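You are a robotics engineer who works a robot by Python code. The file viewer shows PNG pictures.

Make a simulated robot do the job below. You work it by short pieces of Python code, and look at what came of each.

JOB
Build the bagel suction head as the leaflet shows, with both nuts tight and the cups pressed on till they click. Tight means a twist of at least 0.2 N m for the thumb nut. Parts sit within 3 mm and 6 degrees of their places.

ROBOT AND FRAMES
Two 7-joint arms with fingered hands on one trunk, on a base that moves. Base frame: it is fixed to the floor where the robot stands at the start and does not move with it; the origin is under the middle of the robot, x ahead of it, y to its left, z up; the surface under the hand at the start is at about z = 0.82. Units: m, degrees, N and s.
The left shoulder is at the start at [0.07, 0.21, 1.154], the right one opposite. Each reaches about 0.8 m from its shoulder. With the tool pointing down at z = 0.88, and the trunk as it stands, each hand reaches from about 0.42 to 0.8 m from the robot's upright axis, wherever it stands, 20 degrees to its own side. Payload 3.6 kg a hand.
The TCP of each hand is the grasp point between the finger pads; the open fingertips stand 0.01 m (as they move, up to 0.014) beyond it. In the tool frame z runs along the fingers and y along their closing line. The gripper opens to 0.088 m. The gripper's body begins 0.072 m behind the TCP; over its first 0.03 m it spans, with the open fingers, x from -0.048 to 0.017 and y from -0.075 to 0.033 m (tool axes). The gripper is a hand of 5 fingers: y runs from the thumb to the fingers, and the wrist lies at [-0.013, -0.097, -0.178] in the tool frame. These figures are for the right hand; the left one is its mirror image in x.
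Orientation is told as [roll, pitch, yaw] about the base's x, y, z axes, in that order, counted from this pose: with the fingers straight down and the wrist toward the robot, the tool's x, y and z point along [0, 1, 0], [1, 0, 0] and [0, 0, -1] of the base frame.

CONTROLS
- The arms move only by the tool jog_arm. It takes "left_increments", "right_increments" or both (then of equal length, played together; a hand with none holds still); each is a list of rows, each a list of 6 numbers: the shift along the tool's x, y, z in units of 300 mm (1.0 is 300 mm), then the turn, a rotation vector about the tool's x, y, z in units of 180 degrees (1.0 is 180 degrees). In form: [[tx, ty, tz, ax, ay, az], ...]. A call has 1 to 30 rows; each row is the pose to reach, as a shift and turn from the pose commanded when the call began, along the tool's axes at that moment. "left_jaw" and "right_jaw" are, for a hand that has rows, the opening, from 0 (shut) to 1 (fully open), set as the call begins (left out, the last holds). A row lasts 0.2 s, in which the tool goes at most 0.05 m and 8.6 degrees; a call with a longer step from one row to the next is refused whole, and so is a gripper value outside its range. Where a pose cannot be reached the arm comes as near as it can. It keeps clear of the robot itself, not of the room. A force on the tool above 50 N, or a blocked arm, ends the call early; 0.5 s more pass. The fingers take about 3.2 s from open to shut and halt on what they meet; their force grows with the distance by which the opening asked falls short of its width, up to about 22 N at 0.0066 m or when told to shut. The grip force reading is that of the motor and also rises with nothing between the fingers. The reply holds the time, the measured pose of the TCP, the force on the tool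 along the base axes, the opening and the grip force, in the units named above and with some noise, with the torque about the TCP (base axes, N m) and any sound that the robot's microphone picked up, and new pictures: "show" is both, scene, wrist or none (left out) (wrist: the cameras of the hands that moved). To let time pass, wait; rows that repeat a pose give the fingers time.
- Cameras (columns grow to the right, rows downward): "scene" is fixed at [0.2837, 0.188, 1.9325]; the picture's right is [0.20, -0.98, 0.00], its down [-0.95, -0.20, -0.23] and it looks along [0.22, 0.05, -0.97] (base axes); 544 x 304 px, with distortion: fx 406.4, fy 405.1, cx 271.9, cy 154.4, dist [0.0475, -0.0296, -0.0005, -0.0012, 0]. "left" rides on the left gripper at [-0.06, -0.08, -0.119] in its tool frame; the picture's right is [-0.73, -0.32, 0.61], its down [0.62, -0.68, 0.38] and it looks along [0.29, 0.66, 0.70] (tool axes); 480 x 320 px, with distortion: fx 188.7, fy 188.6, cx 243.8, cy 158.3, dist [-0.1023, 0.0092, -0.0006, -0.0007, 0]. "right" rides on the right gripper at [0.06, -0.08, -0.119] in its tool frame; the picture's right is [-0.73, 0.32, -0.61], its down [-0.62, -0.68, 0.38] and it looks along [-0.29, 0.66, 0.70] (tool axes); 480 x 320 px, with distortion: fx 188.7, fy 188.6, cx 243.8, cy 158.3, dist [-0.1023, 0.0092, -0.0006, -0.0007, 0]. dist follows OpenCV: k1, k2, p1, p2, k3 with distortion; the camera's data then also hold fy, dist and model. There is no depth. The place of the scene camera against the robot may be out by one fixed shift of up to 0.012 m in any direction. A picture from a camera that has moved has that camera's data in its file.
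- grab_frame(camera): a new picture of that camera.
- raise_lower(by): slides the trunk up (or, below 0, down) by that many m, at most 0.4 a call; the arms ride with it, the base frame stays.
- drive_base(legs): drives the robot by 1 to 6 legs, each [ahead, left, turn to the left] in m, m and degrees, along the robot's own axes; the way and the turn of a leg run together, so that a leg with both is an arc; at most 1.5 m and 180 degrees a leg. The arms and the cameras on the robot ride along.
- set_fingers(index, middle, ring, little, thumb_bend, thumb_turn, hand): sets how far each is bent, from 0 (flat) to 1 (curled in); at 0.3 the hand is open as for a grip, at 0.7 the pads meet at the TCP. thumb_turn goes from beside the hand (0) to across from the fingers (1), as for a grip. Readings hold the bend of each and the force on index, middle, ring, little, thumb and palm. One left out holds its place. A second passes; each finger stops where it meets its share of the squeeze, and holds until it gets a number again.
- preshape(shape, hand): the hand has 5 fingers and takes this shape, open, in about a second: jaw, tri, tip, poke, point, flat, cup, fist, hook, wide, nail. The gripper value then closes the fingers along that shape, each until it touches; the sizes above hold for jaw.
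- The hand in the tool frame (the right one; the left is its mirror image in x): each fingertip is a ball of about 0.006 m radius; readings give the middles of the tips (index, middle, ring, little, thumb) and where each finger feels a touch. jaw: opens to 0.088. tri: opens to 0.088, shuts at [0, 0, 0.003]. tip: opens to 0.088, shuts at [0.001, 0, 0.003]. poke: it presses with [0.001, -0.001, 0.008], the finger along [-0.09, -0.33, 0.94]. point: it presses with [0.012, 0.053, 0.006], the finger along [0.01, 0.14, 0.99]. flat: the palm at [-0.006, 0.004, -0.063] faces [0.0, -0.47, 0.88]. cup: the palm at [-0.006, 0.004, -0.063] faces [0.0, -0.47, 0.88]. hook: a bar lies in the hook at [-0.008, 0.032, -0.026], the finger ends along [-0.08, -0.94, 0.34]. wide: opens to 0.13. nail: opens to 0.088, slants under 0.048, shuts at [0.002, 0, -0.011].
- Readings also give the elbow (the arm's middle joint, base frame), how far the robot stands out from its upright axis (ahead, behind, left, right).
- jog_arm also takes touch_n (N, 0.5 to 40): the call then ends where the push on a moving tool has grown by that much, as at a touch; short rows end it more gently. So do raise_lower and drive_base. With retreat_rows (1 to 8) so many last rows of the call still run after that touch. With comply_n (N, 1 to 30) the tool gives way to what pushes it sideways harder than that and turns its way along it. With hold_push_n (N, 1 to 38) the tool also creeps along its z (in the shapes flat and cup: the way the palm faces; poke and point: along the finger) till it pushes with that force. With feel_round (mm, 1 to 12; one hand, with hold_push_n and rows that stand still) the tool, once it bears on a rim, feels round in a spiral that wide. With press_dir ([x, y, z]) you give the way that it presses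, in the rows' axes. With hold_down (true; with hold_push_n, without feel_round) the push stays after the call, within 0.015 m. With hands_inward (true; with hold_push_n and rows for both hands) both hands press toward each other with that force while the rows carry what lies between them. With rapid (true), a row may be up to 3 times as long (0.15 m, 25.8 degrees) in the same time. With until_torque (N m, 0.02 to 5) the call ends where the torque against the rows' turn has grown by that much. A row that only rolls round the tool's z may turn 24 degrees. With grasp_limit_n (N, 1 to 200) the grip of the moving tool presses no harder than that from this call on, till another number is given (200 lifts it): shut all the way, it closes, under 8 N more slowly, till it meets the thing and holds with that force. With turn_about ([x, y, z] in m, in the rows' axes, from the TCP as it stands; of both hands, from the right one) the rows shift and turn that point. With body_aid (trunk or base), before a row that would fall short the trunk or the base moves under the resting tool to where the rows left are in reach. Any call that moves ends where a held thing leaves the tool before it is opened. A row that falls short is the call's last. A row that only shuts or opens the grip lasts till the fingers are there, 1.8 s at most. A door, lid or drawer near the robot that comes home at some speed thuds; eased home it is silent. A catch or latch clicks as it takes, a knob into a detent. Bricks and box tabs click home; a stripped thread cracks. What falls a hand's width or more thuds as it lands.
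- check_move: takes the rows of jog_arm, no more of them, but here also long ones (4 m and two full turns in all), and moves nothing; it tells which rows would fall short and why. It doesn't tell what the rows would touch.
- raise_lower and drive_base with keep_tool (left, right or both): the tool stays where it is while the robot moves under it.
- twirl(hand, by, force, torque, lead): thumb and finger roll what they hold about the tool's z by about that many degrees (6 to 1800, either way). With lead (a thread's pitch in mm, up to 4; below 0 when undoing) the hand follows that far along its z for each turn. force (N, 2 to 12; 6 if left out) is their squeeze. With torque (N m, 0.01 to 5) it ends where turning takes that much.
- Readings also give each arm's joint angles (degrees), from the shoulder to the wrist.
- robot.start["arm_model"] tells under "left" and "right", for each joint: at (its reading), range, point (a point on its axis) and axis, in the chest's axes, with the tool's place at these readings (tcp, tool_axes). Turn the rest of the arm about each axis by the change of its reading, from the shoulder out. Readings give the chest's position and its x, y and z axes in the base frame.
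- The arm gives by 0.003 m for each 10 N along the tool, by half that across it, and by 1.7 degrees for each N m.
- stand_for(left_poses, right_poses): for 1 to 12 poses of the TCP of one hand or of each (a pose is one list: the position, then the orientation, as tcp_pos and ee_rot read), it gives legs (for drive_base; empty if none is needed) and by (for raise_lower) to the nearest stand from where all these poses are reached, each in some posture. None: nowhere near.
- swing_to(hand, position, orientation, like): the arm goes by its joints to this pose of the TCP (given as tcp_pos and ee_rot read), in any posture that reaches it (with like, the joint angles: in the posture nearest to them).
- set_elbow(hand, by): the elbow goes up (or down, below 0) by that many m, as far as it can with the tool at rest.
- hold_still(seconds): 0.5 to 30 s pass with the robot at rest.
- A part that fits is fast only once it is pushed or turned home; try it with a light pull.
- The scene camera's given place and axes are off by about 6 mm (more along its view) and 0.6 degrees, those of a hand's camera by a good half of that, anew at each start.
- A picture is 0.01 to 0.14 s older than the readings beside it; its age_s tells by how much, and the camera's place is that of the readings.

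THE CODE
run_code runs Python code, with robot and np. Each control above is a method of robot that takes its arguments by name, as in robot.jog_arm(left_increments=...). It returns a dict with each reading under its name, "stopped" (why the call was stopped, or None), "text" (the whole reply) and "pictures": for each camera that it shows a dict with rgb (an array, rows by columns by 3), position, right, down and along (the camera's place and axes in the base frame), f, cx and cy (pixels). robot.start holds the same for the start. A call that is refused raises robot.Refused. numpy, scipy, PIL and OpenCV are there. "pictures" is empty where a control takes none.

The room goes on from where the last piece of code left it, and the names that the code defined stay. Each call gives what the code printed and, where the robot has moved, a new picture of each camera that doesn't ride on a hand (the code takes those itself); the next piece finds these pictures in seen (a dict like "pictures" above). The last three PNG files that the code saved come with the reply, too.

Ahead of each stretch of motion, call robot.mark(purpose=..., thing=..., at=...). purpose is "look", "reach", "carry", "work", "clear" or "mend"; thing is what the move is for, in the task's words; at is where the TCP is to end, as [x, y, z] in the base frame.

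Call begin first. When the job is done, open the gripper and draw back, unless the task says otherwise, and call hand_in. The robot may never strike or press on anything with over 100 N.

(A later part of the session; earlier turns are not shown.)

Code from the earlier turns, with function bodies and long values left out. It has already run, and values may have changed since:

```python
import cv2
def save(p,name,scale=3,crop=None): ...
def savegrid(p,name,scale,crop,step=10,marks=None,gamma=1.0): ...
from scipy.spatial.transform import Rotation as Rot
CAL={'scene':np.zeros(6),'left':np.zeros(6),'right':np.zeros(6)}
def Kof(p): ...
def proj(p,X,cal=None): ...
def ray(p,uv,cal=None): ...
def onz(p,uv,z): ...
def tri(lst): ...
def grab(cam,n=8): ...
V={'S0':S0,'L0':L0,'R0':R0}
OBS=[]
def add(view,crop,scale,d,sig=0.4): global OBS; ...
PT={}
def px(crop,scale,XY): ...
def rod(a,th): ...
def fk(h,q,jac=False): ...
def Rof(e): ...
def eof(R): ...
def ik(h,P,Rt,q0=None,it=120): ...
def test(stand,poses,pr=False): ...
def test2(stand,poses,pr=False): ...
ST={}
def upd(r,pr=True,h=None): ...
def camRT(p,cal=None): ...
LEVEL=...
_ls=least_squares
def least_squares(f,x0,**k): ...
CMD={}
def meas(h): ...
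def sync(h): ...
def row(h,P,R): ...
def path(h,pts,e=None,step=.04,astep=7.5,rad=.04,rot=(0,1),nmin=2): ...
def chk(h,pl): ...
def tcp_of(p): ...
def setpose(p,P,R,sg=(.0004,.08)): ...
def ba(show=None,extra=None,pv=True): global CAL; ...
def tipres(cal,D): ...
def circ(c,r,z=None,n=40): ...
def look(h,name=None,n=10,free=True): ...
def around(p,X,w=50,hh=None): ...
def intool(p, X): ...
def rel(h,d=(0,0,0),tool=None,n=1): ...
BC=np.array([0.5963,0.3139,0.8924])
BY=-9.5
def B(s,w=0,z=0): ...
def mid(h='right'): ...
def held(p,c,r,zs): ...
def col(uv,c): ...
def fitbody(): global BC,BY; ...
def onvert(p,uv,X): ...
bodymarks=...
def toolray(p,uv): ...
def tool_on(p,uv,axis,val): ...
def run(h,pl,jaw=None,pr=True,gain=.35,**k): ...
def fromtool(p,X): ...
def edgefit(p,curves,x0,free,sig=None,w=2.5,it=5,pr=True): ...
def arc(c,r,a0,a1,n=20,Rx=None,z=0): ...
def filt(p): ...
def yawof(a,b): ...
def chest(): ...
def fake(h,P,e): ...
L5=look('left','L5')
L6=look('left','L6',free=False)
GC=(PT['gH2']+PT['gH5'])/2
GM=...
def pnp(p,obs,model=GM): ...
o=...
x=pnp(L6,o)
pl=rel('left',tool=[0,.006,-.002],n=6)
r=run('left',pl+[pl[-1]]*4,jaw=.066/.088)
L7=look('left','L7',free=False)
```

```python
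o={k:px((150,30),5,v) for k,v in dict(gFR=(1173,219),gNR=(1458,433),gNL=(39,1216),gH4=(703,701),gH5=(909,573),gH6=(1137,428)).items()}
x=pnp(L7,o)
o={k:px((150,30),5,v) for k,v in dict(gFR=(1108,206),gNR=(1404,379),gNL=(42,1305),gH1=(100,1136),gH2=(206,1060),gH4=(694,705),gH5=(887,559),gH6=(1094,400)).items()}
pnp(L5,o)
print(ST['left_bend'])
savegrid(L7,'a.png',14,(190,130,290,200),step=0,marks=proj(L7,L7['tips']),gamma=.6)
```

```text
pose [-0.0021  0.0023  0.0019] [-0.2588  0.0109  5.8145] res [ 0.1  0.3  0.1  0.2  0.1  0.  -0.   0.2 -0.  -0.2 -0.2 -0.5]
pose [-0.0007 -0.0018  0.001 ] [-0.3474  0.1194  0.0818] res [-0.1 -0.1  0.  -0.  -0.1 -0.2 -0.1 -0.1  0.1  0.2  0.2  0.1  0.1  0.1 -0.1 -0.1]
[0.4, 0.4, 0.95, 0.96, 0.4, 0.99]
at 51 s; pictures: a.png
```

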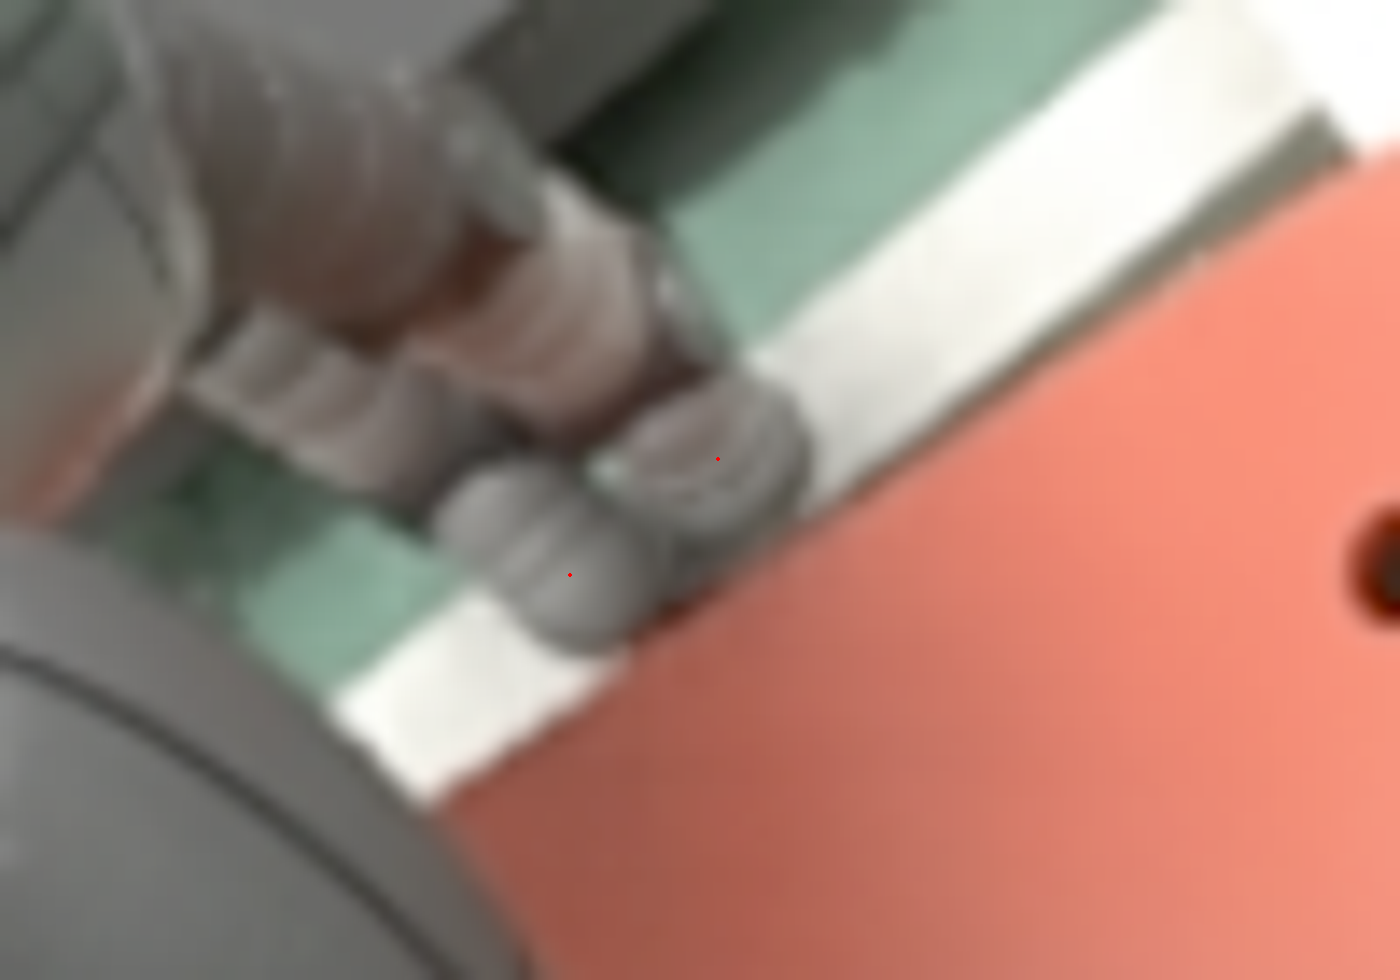

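```python
P,R=CMD['left'];tgt=P+R@[-.0021,.0031,-.0011];R2_=R@Rot.from_rotvec([0,0,np.radians(5.8)]).as_matrix()
robot.mark(purpose='mend',thing='gasket',at=list(tgt))
pl=path('left',[tgt],R2_,nmin=3)
r=run('left',pl,jaw=.056/.088)
r=run('left',rel('left')*5,jaw=.040/.088,grasp_limit_n=6,gain=0);print(r['left_fingertips'])
L8=look('left','L8',free=False);L8['sg']=(.001,.15)
savegrid(L8,'a.png',5,(150,30,480,320),step=0,marks=proj(L8,[PT[k] for k in PT if k[0] in 'kr']+list(L8['tips'])))
```

```text
t 52.4 stopped: None | left joints allow a turn about the tool's z of: [100.0, -50.0]
  left [0.6368, 0.65, 0.8394] [-0.1, 0.2, -15.1] F [-0.6, 0.0, -0.5] T [0.02, 0.0, -0.01] w 0.0559 gf 0.1 ff [0.1, 0.0, 0.1, 0.1, 0.0, 0.0] q [48.1, 84.8, -71.4, 114.6, 52.0, -39.1, 40.8]
   err mm [-1.2 -0.6  0.1] deg [-0.04  0.22  0.2 ]
t 54.3 stopped: None | left joints allow a turn about the tool's z of: [100.0, -50.0]
  left [0.6369, 0.65, 0.8393] [-0.1, 0.2, -15.1] F [0.6, 0.0, 0.1] T [0.01, -0.01, 0.03] w 0.0454 gf 6.0 ff [2.3, 3.1, 0.0, 0.0, 5.6, 0.0] q [48.0, 84.8, -71.4, 114.6, 51.9, -39.1, 40.9]
   err mm [-0.7 -0.4 -0. ] deg [-0.04  0.22  0.2 ]
   touch [[-0.0068, 0.0248, 0.0029], [0.0078, 0.0252, 0.0031], None, None, [0.0004, -0.0253, 0.0017]]
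   meanF [0.02, 0.07, -0.06]
[[-0.0076, 0.0294, 0.003], [0.0082, 0.0291, 0.0021], [0.0216, -0.006, -0.0525], [0.0315, -0.0067, -0.0571], [0.0004, -0.0296, 0.0022]]
at 54 s; pictures: scene, a.png
```

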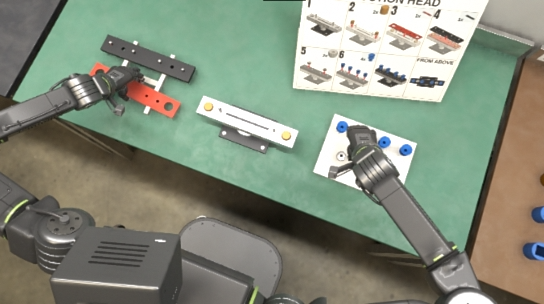

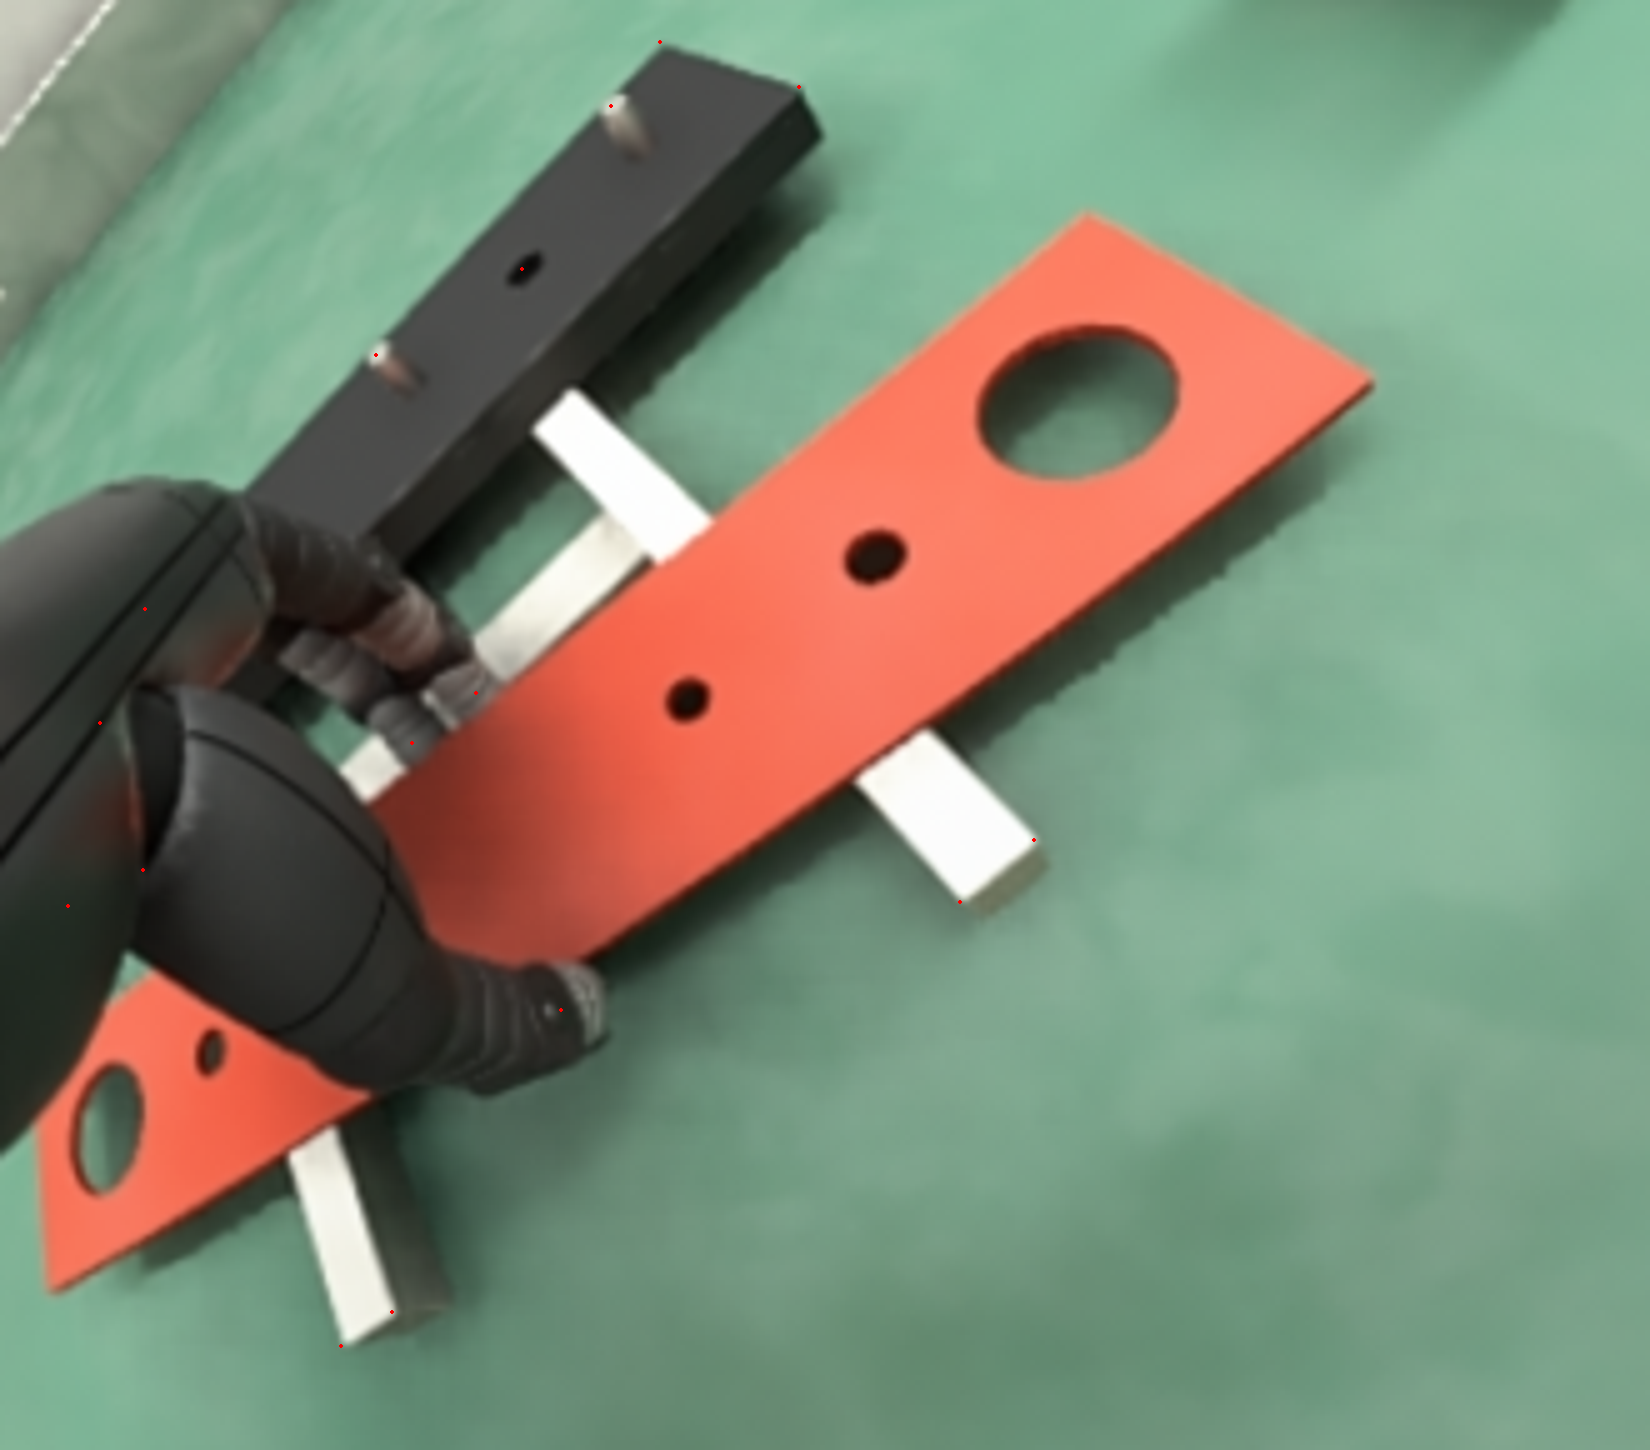

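```python
o={k:px((150,30),5,v) for k,v in dict(gFR=(1088,209),gNR=(1376,376),gNL=(50,1297),gH1=(107,1128),gH2=(211,1052),gH4=(687,699),gH5=(875,557),gH6=(1075,401)).items()}
xg=pnp(L8,o)
robot.mark(purpose='carry',thing='gasket',at=list(B(0,0,.006)))
P0=CMD['left'][0];g=B(0,0,.044)
pl=path('left',[[P0[0],P0[1],.955],[g[0],g[1],.955],g],[0,0,BY],rot=(.15,.8),rad=.04,step=.028)
r=run('left',pl+[pl[-1]]*2)
L9=look('left','L9');L9['sg']=(.001,.15);R11=look('right','R11');R11['sg']=(.001,.15)
def gmarks(p,x,model=GM,ks=None):
    return fromtool(p,Rot.from_rotvec(x[3:]).apply([list(v)+[0]*(3-len(v)) for v in model.values()])+x[:3])
savegrid(L9,'a.png',5,(150,30,480,320),step=0,marks=col(proj(L9,bodymarks()),(0,0,255))+col(proj(L9,gmarks(L9,xg)),(0,255,255)))
savegrid(R11,'b.png',9,(30,0,190,135),step=0,marks=col(proj(R11,bodymarks()),(0,0,255))+col(proj(R11,gmarks(L9,xg)),(0,255,255)))
```

```text
pose [0.0002 0.0007 0.0031] [-0.3226 -0.0314 -0.227 ] res [ 0.1  0.1 -0.1  0.1 -0.  -0.4 -0.1  0.1  0.1  0.3  0.2  0.3 -0.  -0.1 -0.1 -0.4]
t 59.7 stopped: None | left joints allow a turn about the tool's z of: [60.0, -100.0]
  left [0.5966, 0.3142, 0.9389] [0.2, -0.1, -9.5] F [-0.5, -0.7, 0.3] T [0.01, 0.0, -0.02] w 0.0452 gf 6.6 ff [2.3, 3.3, 0.0, 0.1, 5.5, 0.0] q [106.0, 25.9, -113.5, 120.3, 55.6, -73.8, 103.6]
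   err mm [0.6 0.5 1.7] deg [ 0.18 -0.13 -0.03]
   touch [[-0.0069, 0.025, 0.003], [0.0075, 0.0246, 0.0033], None, None, [0.0018, -0.0244, 0.0022]]
   meanF [0.41, -0.09, -0.53]
at 60 s; pictures: scene, a.png, b.png
```

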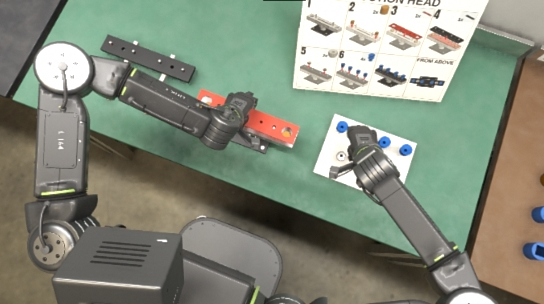

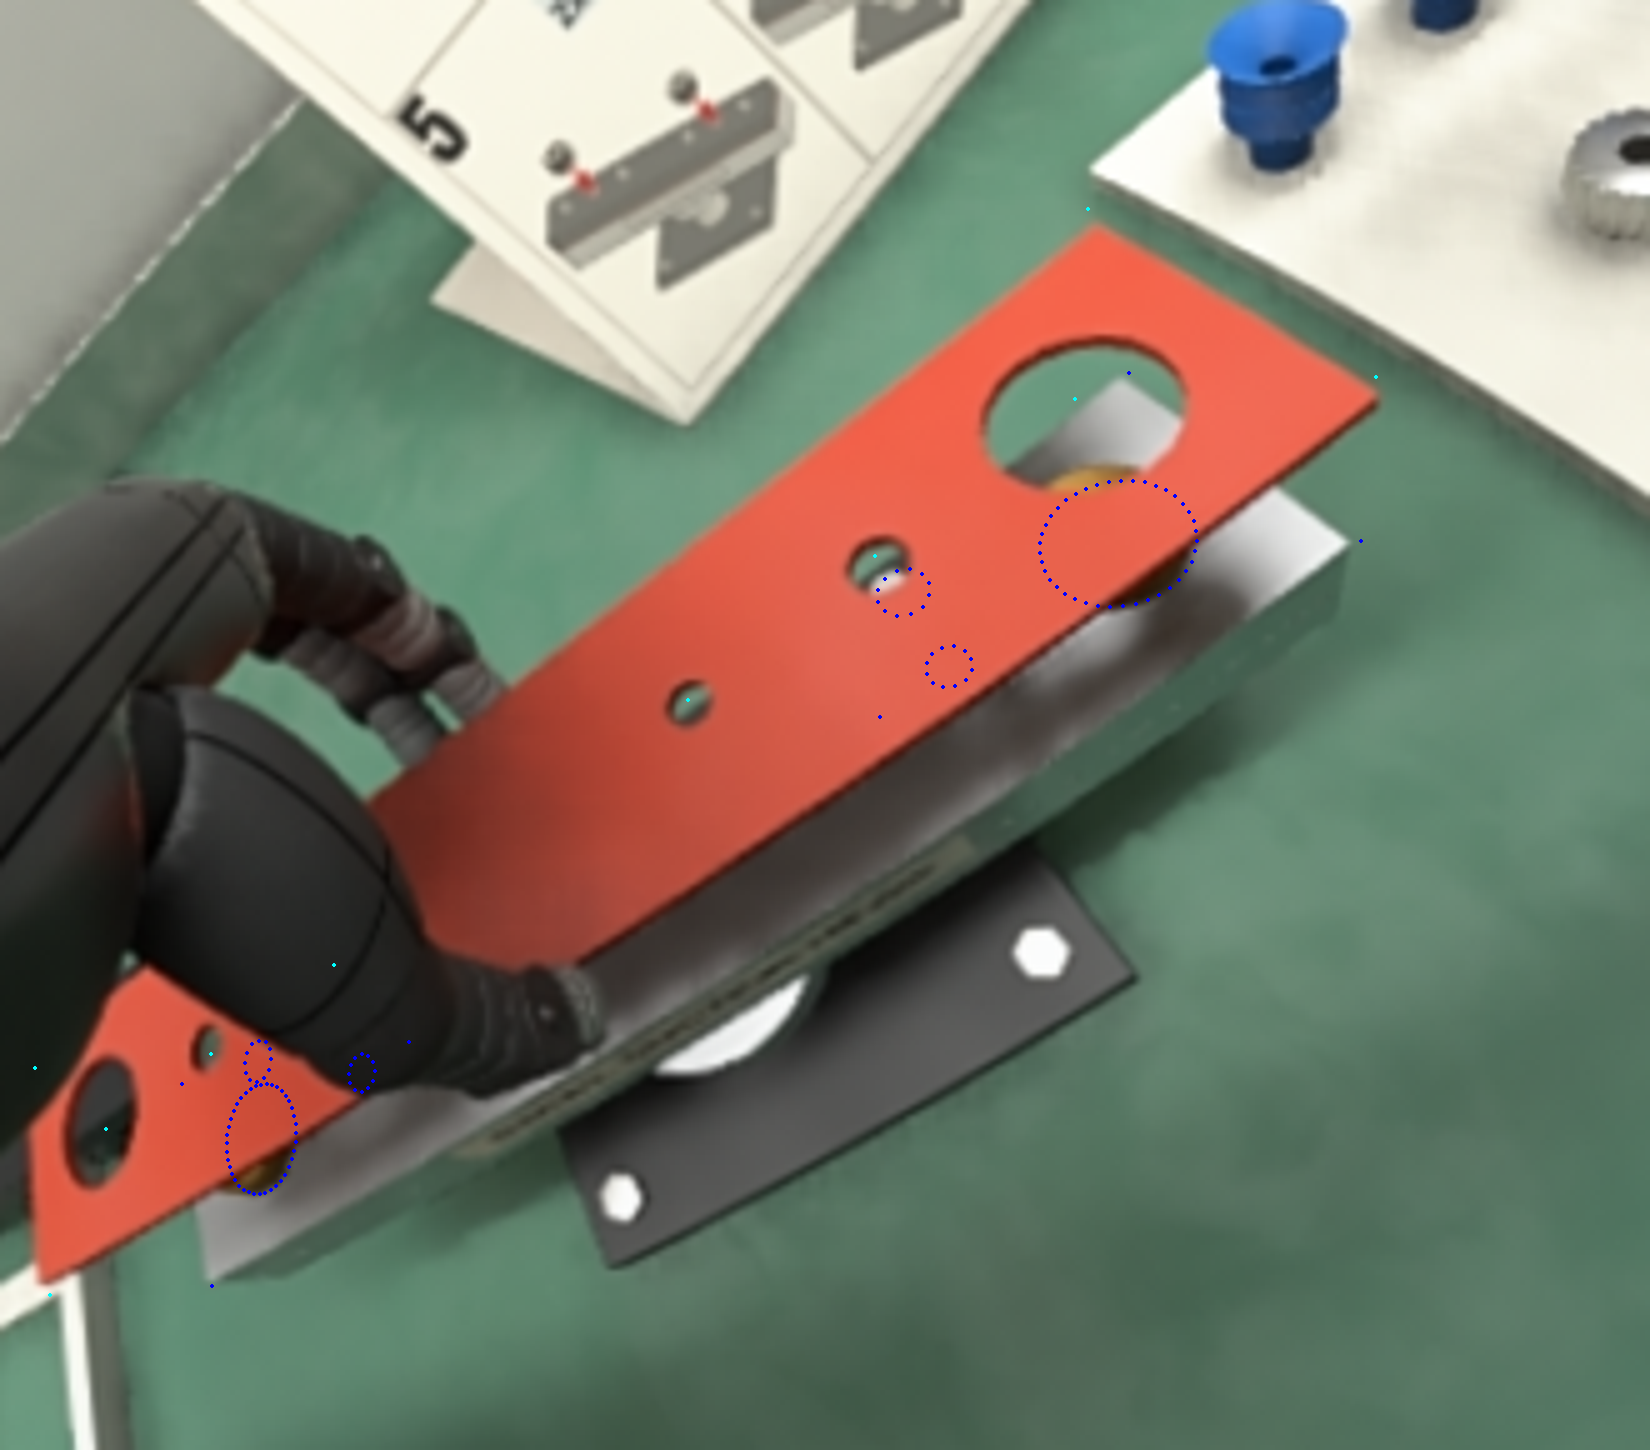

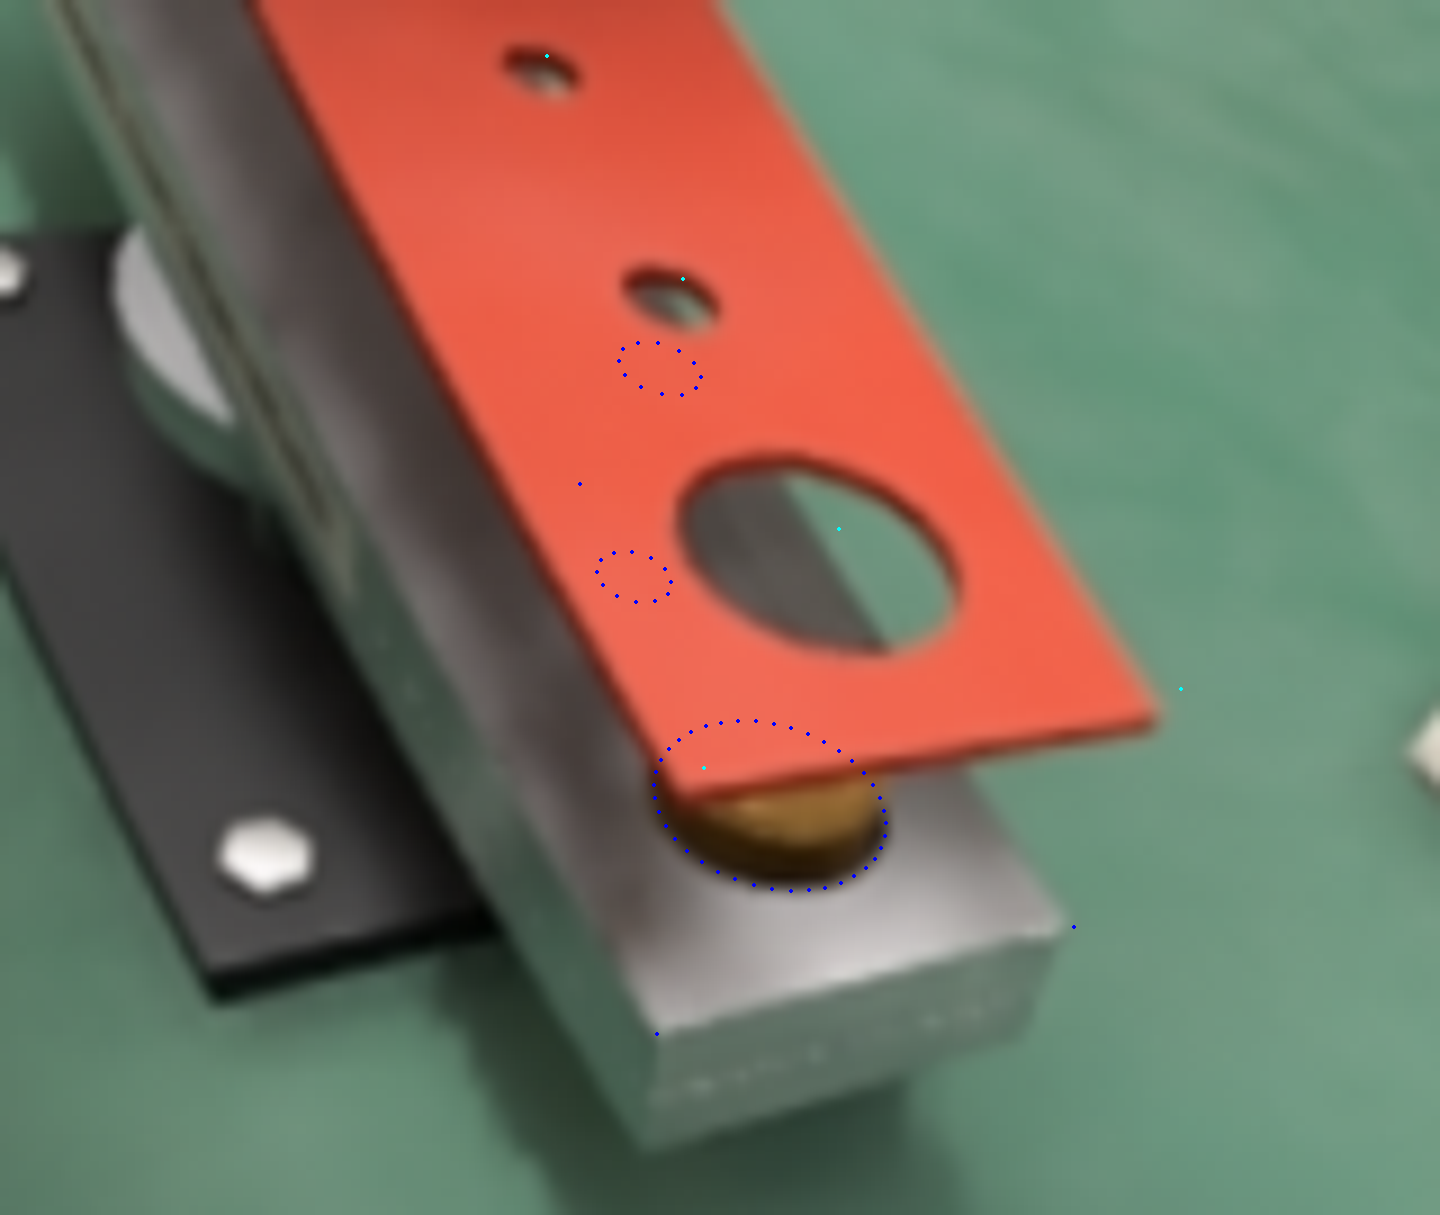

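```python
add('L9',(150,30),5,dict(bFR=(1122,374),bNR=(1353,543),bNL=(207,1284),boltL=(622,1197),boltR=(1041,953),tTL=(1087,171),c1=(1276,66)),0.35)
add('R11',(30,0),9,dict(bFR=(1070,925),bNR=(658,1038),boltR=(266,855)),0.35)
# R11 is the same pose as R10: carry over the other points by patch matching
def track(pa,pb,uv,w=9):
    a=pa['rgbf'].mean(2).astype(np.float32);b=pb['rgbf'].mean(2).astype(np.float32)
    T=cv2.getRectSubPix(a,(2*w+1,2*w+1),tuple(map(float,uv)));T=(T-T.mean())/T.std()
    def f(d):
        Q=cv2.getRectSubPix(b,(2*w+1,2*w+1),tuple(map(float,uv+d)));return ((Q-Q.mean())/Q.std()-T).ravel().astype(float)
    s=_ls(lambda d:f(d-10),np.full(2,10.),diff_step=.02);return uv+s.x-10,np.sqrt(np.mean(s.fun**2))
def carry(va,vb,ks):
    for o in [o for o in OBS if o[0]==va and o[1] in ks]:
        uv,e=track(V[va],V[vb],o[2]);print(o[1],(uv-o[2]).round(2),round(e,2),end='; ')
        if e<.35: add(vb,(.5,.5),1,{o[1]:uv},o[3])
carry('R10','R11',['tTL','tBL','n1','c1','c2','c4','boltR'])
ba(show=['b','s'],pv=False);fitbody();print(CAL['L9'],CAL['R11'])
def RB(): return Rof([0,0,BY])
def pnpw(lst,model=GM):
    # pose in the body frame (x: left along the bar, y: ahead, z: down)
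    D=[(p,np.array([list(model[k])+[0]*(3-len(model[k])) for k in o]),np.array(list(o.values()))) for p,o in lst]
    f=lambda x:np.concatenate([(proj(p,W(x,X))-uv).ravel() for p,X,uv in D])
    s=_ls(f,np.array([0,0,-.04,0,0,0]),x_scale=1e-3);print('pose',s.x[:3],np.degrees(s.x[3:]),'res',s.fun.round(1));return s.x
def W(x,X): return BC+(Rot.from_rotvec(x[3:6]).apply(X)+x[:3])@RB().T
def inB(X): return (np.array(X)-BC)@RB()
oL={k:px((150,30),5,v) for k,v in dict(gFR=(1097,221),gNR=(1382,396),gNL=(40,1288),gH1=(101,1122),gH2=(207,1047),gH4=(689,703),gH5=(878,564),gH6=(1081,415)).items()}
oR={k:px((30,0),9,v) for k,v in dict(gFR=(1164,711),gNR=(688,792),gH4=(541,72),gH5=(671,298),gH6=(815,547)).items()}
for l in ([(L9,oL)],[(L9,oL),(R11,oR)]):
    x=pnpw(l);print('holes',inB(W(x,[[.075,0,.003],[-.075,0,.003]]))*1000)
print('studs',inB([PT['sLt'],PT['sRt']])*1000)
def seg(a,b,n=15): return np.linspace(a,b,n)
def gcurves(x):
    cs=[seg([-.13,.025,0],[-.025,.025,0],25),seg([-.135,.021,0],[-.135,-.021,0]),seg([-.13,-.025,0],[-.01,-.025,0],30),seg([.05,-.025,0],[.125,-.025,0]),seg([.135,-.02,0],[.135,.005,0],8),arc([-.11,0,0],x[6],0,350,30),arc([.11,0,0],x[6],0,350,24),arc([-.075,0,0],x[7],0,340,14),arc([.075,0,0],x[7],0,330,10)]
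    return [W(x,c) for c in cs]
xe,E=edgefit(L9,gcurves,np.r_[x,.0135,.0047],list(range(8)),w=1.2)
print('holes',inB(W(xe,[[.075,0,.003],[-.075,0,.003]]))*1000)
savegrid(L9,'a.png',16,(305,120,355,165),step=0,marks=col(E,(0,255,255))+col(proj(L9,circ(PT['sRt'],.003,n=16)),(0,0,255)))
```

```text
boltR [-0.4  -0.54] 0.09; tTL [-0.29 -0.6 ] 0.05; tBL [-0.53 -0.77] 0.03; n1 [-0.44 -0.68] 0.15; c1 [-0.37 -0.74] 0.1; c2 [-0.43 -0.58] 0.25; c4 [-0.15 -0.47] 0.2; bFL [0.6432 0.443  0.893 ] sd [0.6 0.5 0.8] L0[-0.1  0. ] S0[0.  0.1] L1[ 0.1 -0.2] R5[-0.3 -0.3] L2[ 0.2 -0.2] L4[-0.  -0.2]
bFR [0.5985 0.1764 0.8931] sd [0.6 0.5 0.8] R0[-0.   0.1] L0[0.1 0.2] S0[-0.2 -0.2] R1[-0.3 -0.2] R2[0.  0.1] R10[-0.2  0.3] L9[-0.   0.1] R11[0.2 0.1]
bNL [0.5934 0.4513 0.893 ] sd [0.6 0.5 0.8] L0[0.1 0. ] S0[0.3 0.1] L1[-0.1 -0.3] R5[-0.3 -0.3] L2[-0.1 -0.2] L4[ 0.2 -0.2] L9[0.1 0.2]
bNR [0.5492 0.1842 0.8929] sd [0.5 0.5 0.8] R0[-0.2  0.1] L0[-0. -0.] S0[-0.1 -0.2] R1[0.1 0. ] R2[-0.  -0.1] R8[-0. -0.] R9[ 0.2 -0.1] R10[-0.2  0. ] L9[ 0.1 -0.3] R11[-0.1 -0.1]
boltL [0.5688 0.3763 0.8302] sd [0.6 0.5 0.9] L0[-0.   0.1] R1[0.1 0.1] L1[-0.1  0.1] S0[0.2 0.1] R5[-0.1 -0. ] L2[ 0.2 -0. ] R8[-0.  -0.1] L9[-0.1 -0.1]
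boltR [0.55   0.2637 0.8302] sd [0.6 0.5 0.9] L0[ 0.2 -0. ] S0[-0.1 -0.1] R1[-0.1  0. ] R2[0.2 0. ] R10[-0.1  0. ] L9[-0.  0.] R11[-0.1  0.1]
sLb [0.6088 0.3879 0.8931] sd [0.6 0.5 0.8] L0[0.1 0.1] R1[0. 0.] L1[-0.1 -0.1] R5[-0.3 -0.1] R8[0.1 0.1]
sLt [0.609  0.388  0.9242] sd [0.6 0.5 0.9] R1[-0.2  0. ] L1[ 0.1 -0.2] R8[ 0.  -0.1]
sRb [0.584  0.2396 0.8931] sd [0.6 0.5 0.8] R0[0.1 0.3] L0[-0.1 -0.2] R8[-0.1 -0.2] R9[-0.   0.2]
sRt [0.584  0.2396 0.9243] sd [0.6 0.5 0.8] R1[-0.1 -0.3] R8[0.  0.4] R9[-0.1 -0.1] R10[ 0.3 -0. ]
slotL [0.6062 0.3729 0.893 ] sd [0.6 0.5 0.8] L0[-0.2  0.1] R1[0.1 0.1] L1[0.1 0. ] S0[-0.  -0.1] R5[ 0.1 -0. ] R8[-0.  0.]
slotR [0.5862 0.2546 0.893 ] sd [0.6 0.5 0.8] L0[0.3 0. ] S0[-0.1  0.4] R1[0.1 0. ] R8[-0.1 -0.2] R9[0. 0.] R10[ 0.1 -0.1]
scene [ 2.6 -1.9 18.1] [-0.2   0.21 -0.15] sd [3.  4.1 1.4] [0.21 0.15 0.07]
left [-0.7 -3.9 -2.1] [ 0.12  0.01 -0.73] sd [0.5 0.5 0.8] [0.11 0.11 0.08]
right [-2.5  0.7 -4.8] [-0.27  0.02  0.25] sd [0.5 0.5 0.8] [0.11 0.1  0.08]
body [0.5961 0.3138 0.893 ] -9.49822974693242 scale 1.0019954069421855 {'bFL': np.complex128(25.1+135j), 'bFR': np.complex128(25-134.9j), 'bNL': np.complex128(-25.3+135j), 'bNR': np.complex128(-24.9-135.2j), 'slotL': np.complex128(0.1+59.9j), 'slotR': np.complex128(-0-59.9j), 'sLb': np.complex128(0.2+75j), 'sRb': np.complex128(0.2-75j), 'pR': np.complex128(-0.4-109.9j)}
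[-0.0007 -0.0009 -0.0003  0.0002  0.0003  0.0006] [ 0.0002 -0.0003 -0.     -0.0004  0.0004 -0.0002]
pose [-0.0005  0.0004 -0.0417] [-0.5022  0.8968  0.4271] res [ 0.1  0.2 -0.2  0.   0.2 -0.2 -0.2 -0.1 -0.1  0.3  0.1  0.3  0.1  0.2 -0.1 -0.7]
holes [[ 74.5854   0.9936 -39.8928]
 [-75.392   -0.1142 -37.5401]]
pose [-0.0005  0.0005 -0.0416] [-0.504   0.9312  0.3617] res [-0.   0.2 -0.4 -0.1  0.3 -0.2 -0.1 -0.1 -0.   0.2  0.2  0.2  0.1  0.  -0.2 -0.7 -0.2  0.2 -0.8  0.2 -0.2 -0.5 -0.1 -0.2  0.7  0.5]
holes [[ 74.5148   0.9946 -39.8255]
 [-75.4624   0.0584 -37.3837]]
studs [[ 75.289    0.4072 -31.1728]
 [-75.1768   0.2672 -31.2813]]
fit [-0.0004  0.0003 -0.042   0.0025  0.0156  0.0084  0.013   0.0046] rms px 0.17
holes [[ 74.6203   0.8878 -40.2209]
 [-75.3561  -0.372  -37.8785]]
at 60 s; pictures: a.png
```

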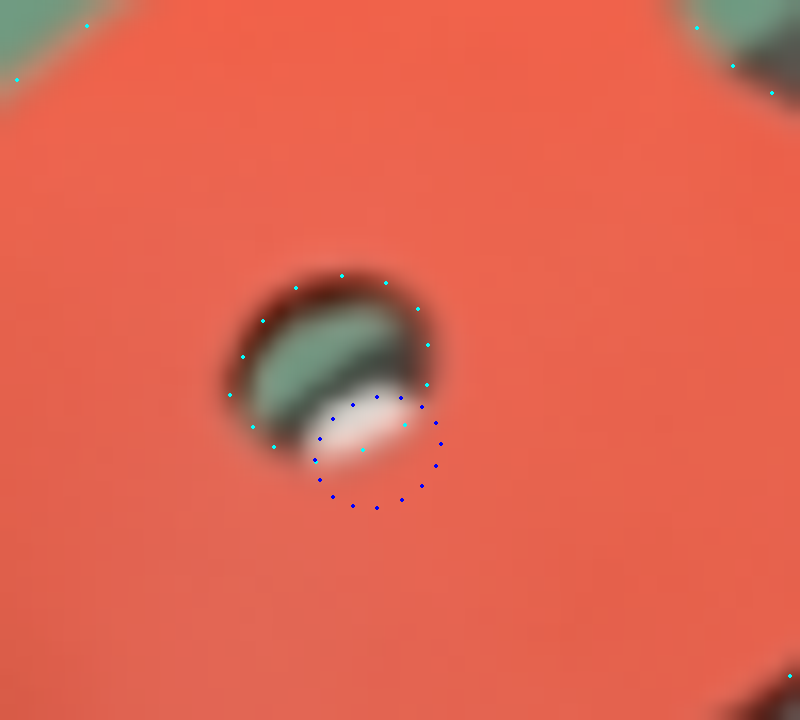

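```python
P,R=CMD['left'];Rn=R@Rot.from_rotvec(np.radians([0,-.85,-.38])).as_matrix();d=RB()@[.0005,0,0]
r=run('left',[(P+d+[0,0,-z],Rn) for z in (.002,.005,.007,.009,.011)],touch_n=2.5,gain=0)
L10=look('left');R12=look('right')
savegrid(L10,'a.png',5,(150,30,480,320),step=0)
savegrid(R12,'b.png',7,(30,0,190,135),step=0)
savegrid(L10,'c.png',14,(165,220,225,275),step=0,gamma=.7)
```

```text
t 61.1 stopped: None | left joints allow a turn about the tool's z of: [50.0, -100.0]
  left [0.596, 0.314, 0.9274] [-0.9, 0.1, -9.0] F [0.3, 0.5, -0.6] T [0.02, -0.02, -0.04] w 0.0451 gf 5.8 ff [2.7, 3.2, 0.1, 0.0, 5.7, 0.0] q [107.5, 24.7, -117.6, 120.2, 54.6, -70.3, 107.2]
   err mm [-0.3 -0.3  0.6] deg [-0.03  0.1   0.09]
   touch [[-0.0077, 0.0252, 0.0036], [0.0067, 0.0245, 0.0029], None, None, [0.0, -0.0251, 0.0018]]
at 61 s; pictures: scene, a.png, b.png, c.png
```

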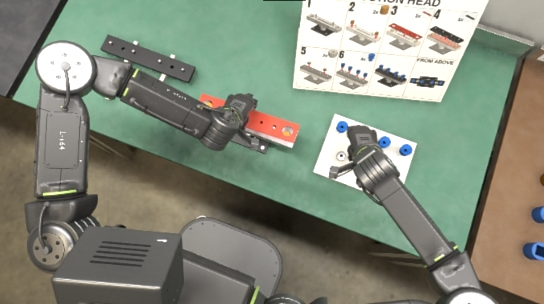

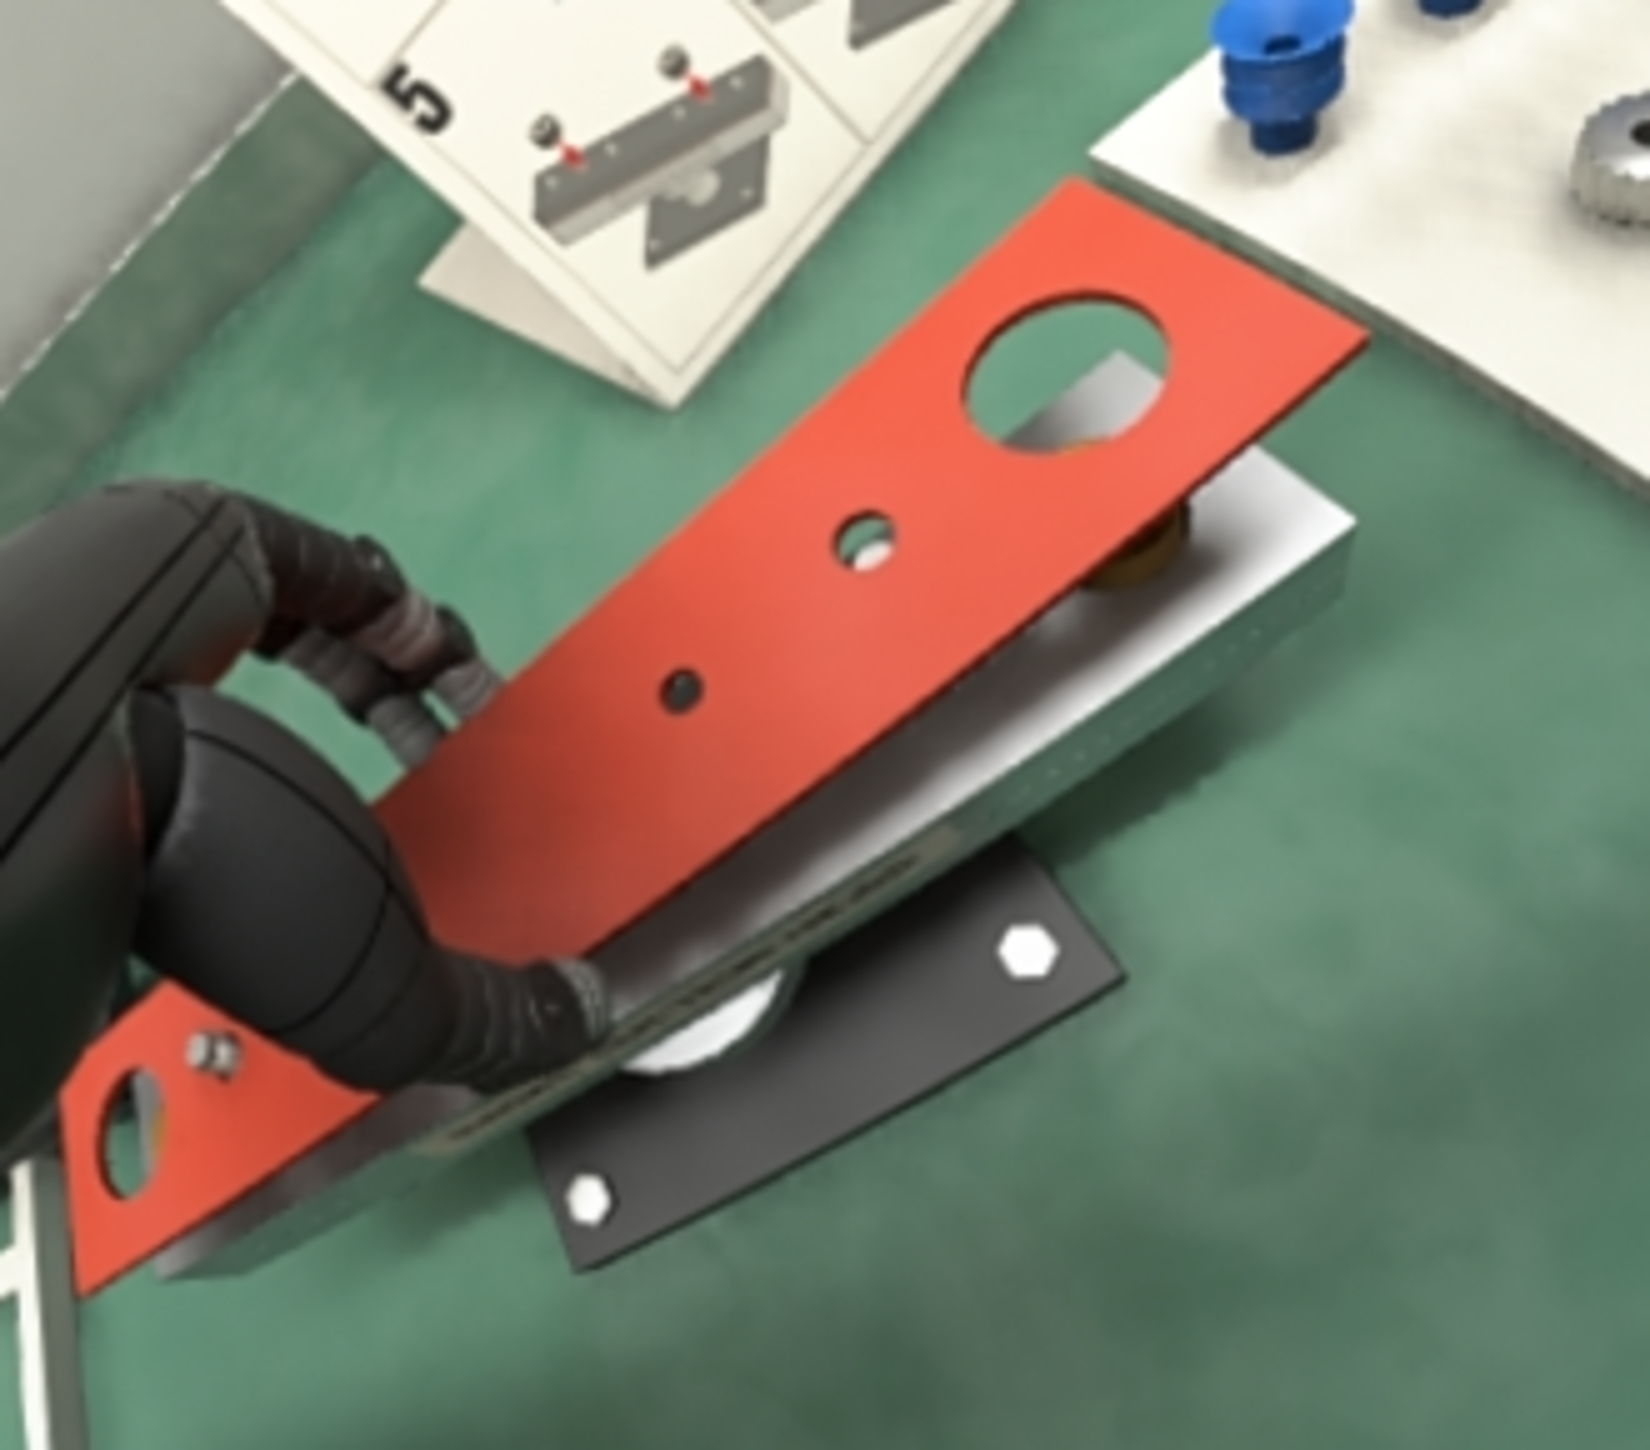

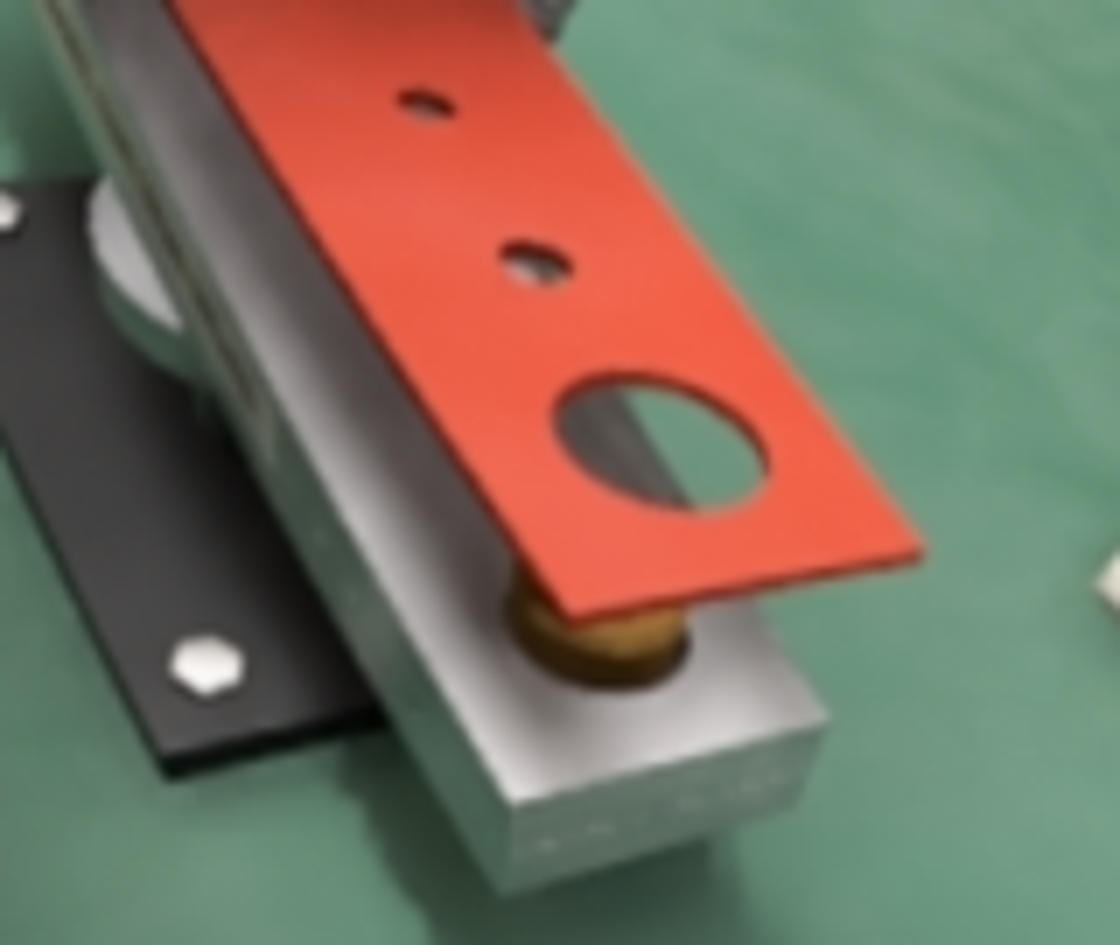

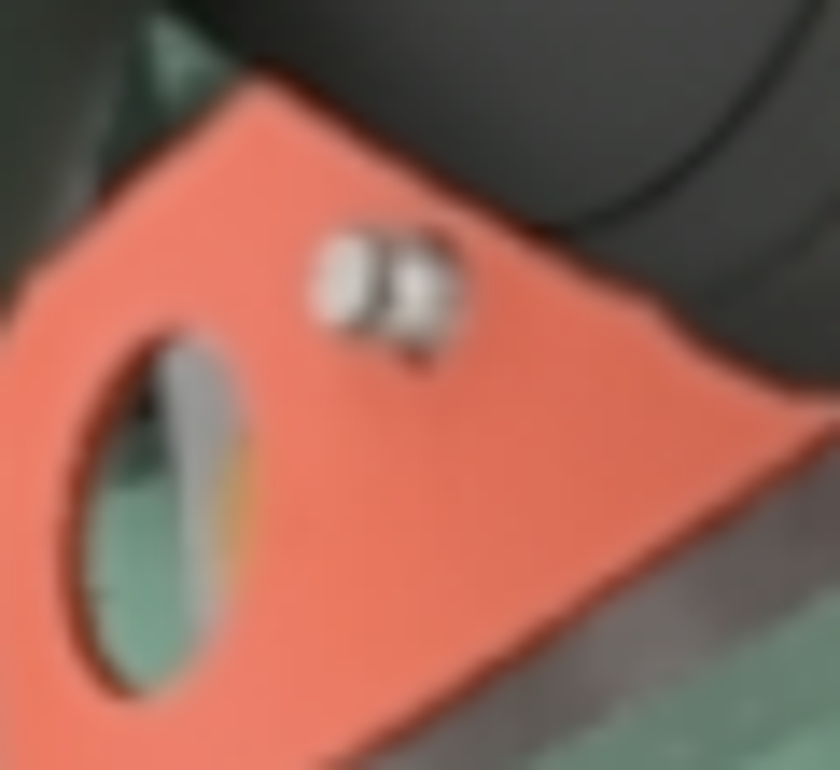

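```python
V.update(L10=L10,R12=R12);L10['sg']=R12['sg']=(.001,.15)
add('L10',(150,30),5,dict(bFR=(1120,347),bNR=(1360,521),bNL=(159,1278),boltL=(589,1200),boltR=(1028,951),tTL=(1085,153)),0.35)
add('L10',(165,220),14,dict(sLt=(343,281)),0.35)
carry('R11','R12',['tTL','tBL','n1','c1','c2','c4','boltR','bNR'])
ba(show=['sLt'],pv=False);fitbody();print(CAL['L10'],CAL['R12'])
oL={k:px((150,30),5,v) for k,v in dict(gFR=(1074,173),gNR=(1373,336),gNL=(81,1301),gH1=(131,1133),gH4=(682,691),gH5=(864,541),gH6=(1062,371)).items()}
oR={k:px((30,0),7,v) for k,v in dict(gFR=(929,546),gNR=(571,613),gH4=(427,104),gH5=(536,263),gH6=(659,438)).items()}
for l in ([(L10,oL)],[(L10,oL),(R12,oR)]):
    x=pnpw(l);print('holes',inB(W(x,[[.075,0,.002],[-.075,0,.002]]))*1000)
print('studs',inB([PT['sLt'],PT['sRt']])*1000)
xe,E=edgefit(L10,lambda x:gcurves(x)[:-1],np.r_[x,.013,.0046],list(range(8)),w=1.2)
print('holes',inB(W(xe,[[.075,0,.002],[-.075,0,.002]]))*1000)
savegrid(L10,'a.png',20,(305,120,345,160),step=0,marks=col(E,(0,255,255))+col(proj(L10,circ(PT['sRt'],.003,n=16)),(0,0,255)))
savegrid(R12,'b.png',20,(86,18,126,58),step=0,marks=col(proj(R12,circ(PT['sRt'],.003,n=16)),(0,0,255)))
```

```text
bNR [-0.98 -0.03] 0.36; boltR [ 0.04 -0.  ] 0.03; tTL [0.04 0.05] 0.03; tBL [0.02 0.03] 0.01; n1 [0.06 0.03] 0.06; c1 [0.06 0.06] 0.03; c2 [0.04 0.04] 0.06; c4 [0.07 0.04] 0.07; sLt [0.6088 0.3882 0.9245] sd [0.6 0.5 0.8] R1[-0.3  0. ] L1[ 0.1 -0.1] R8[-0.1 -0.2] L10[ 0.4 -0.3]
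scene [ 2.4 -2.2 18.1] [-0.22  0.21 -0.15] sd [3.  4.1 1.4] [0.21 0.15 0.07]
left [-0.5 -4.  -2.3] [ 0.08 -0.02 -0.73] sd [0.5 0.5 0.8] [0.1  0.1  0.08]
right [-2.4  0.7 -4.9] [-0.25 -0.01  0.25] sd [0.5 0.5 0.8] [0.1  0.1  0.07]
body [0.5961 0.3139 0.8932] -9.505341308759052 scale 1.001748870570071 {'bFL': np.complex128(25+135j), 'bFR': np.complex128(25-134.9j), 'bNL': np.complex128(-25.1+134.8j), 'bNR': np.complex128(-24.9-135.2j), 'slotL': np.complex128(0.1+60j), 'slotR': np.complex128(-0.1-59.9j), 'sLb': np.complex128(0.1+75.1j), 'sRb': np.complex128(0.2-75j), 'pR': np.complex128(-0.4-110j)}
[-0.0006 -0.0006 -0.0002  0.0005 -0.0003  0.0022] [ 0.0002 -0.0002 -0.0001 -0.0006  0.      0.    ]
pose [-0.0009  0.0001 -0.0306] [-0.8432 -3.6489 -1.5093] res [-0.2  0.1 -0.1 -0.1  0.1 -0.4 -0.2  0.3 -0.   0.4  0.1 -0.2  0.3 -0.1]
holes [[ 73.7928  -1.7888 -23.8491]
 [-75.8511   2.089  -33.423 ]]
pose [-0.0009  0.0002 -0.0306] [-0.4881 -3.7167 -1.4911] res [-0.2  0.1 -0.3 -0.4  0.1 -0.5 -0.1  0.2 -0.1  0.3  0.  -0.2  0.1 -0.1 -0.3  0.2 -0.3  0.5 -0.5 -0.2 -0.2 -0.3  0.4  0.1]
holes [[ 73.8009  -1.6946 -23.6883]
 [-75.8329   2.1645 -33.4271]]
studs [[ 75.4471   0.2396 -31.3228]
 [-75.1586   0.2241 -31.3812]]
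fit [-0.0008  0.0002 -0.0308  0.0033 -0.0646 -0.0245  0.0131  0.0046] rms px 0.14
holes [[ 73.9019  -1.6344 -23.9794]
 [-75.7408   2.0497 -33.6484]]
at 61 s; pictures: a.png, b.png
```

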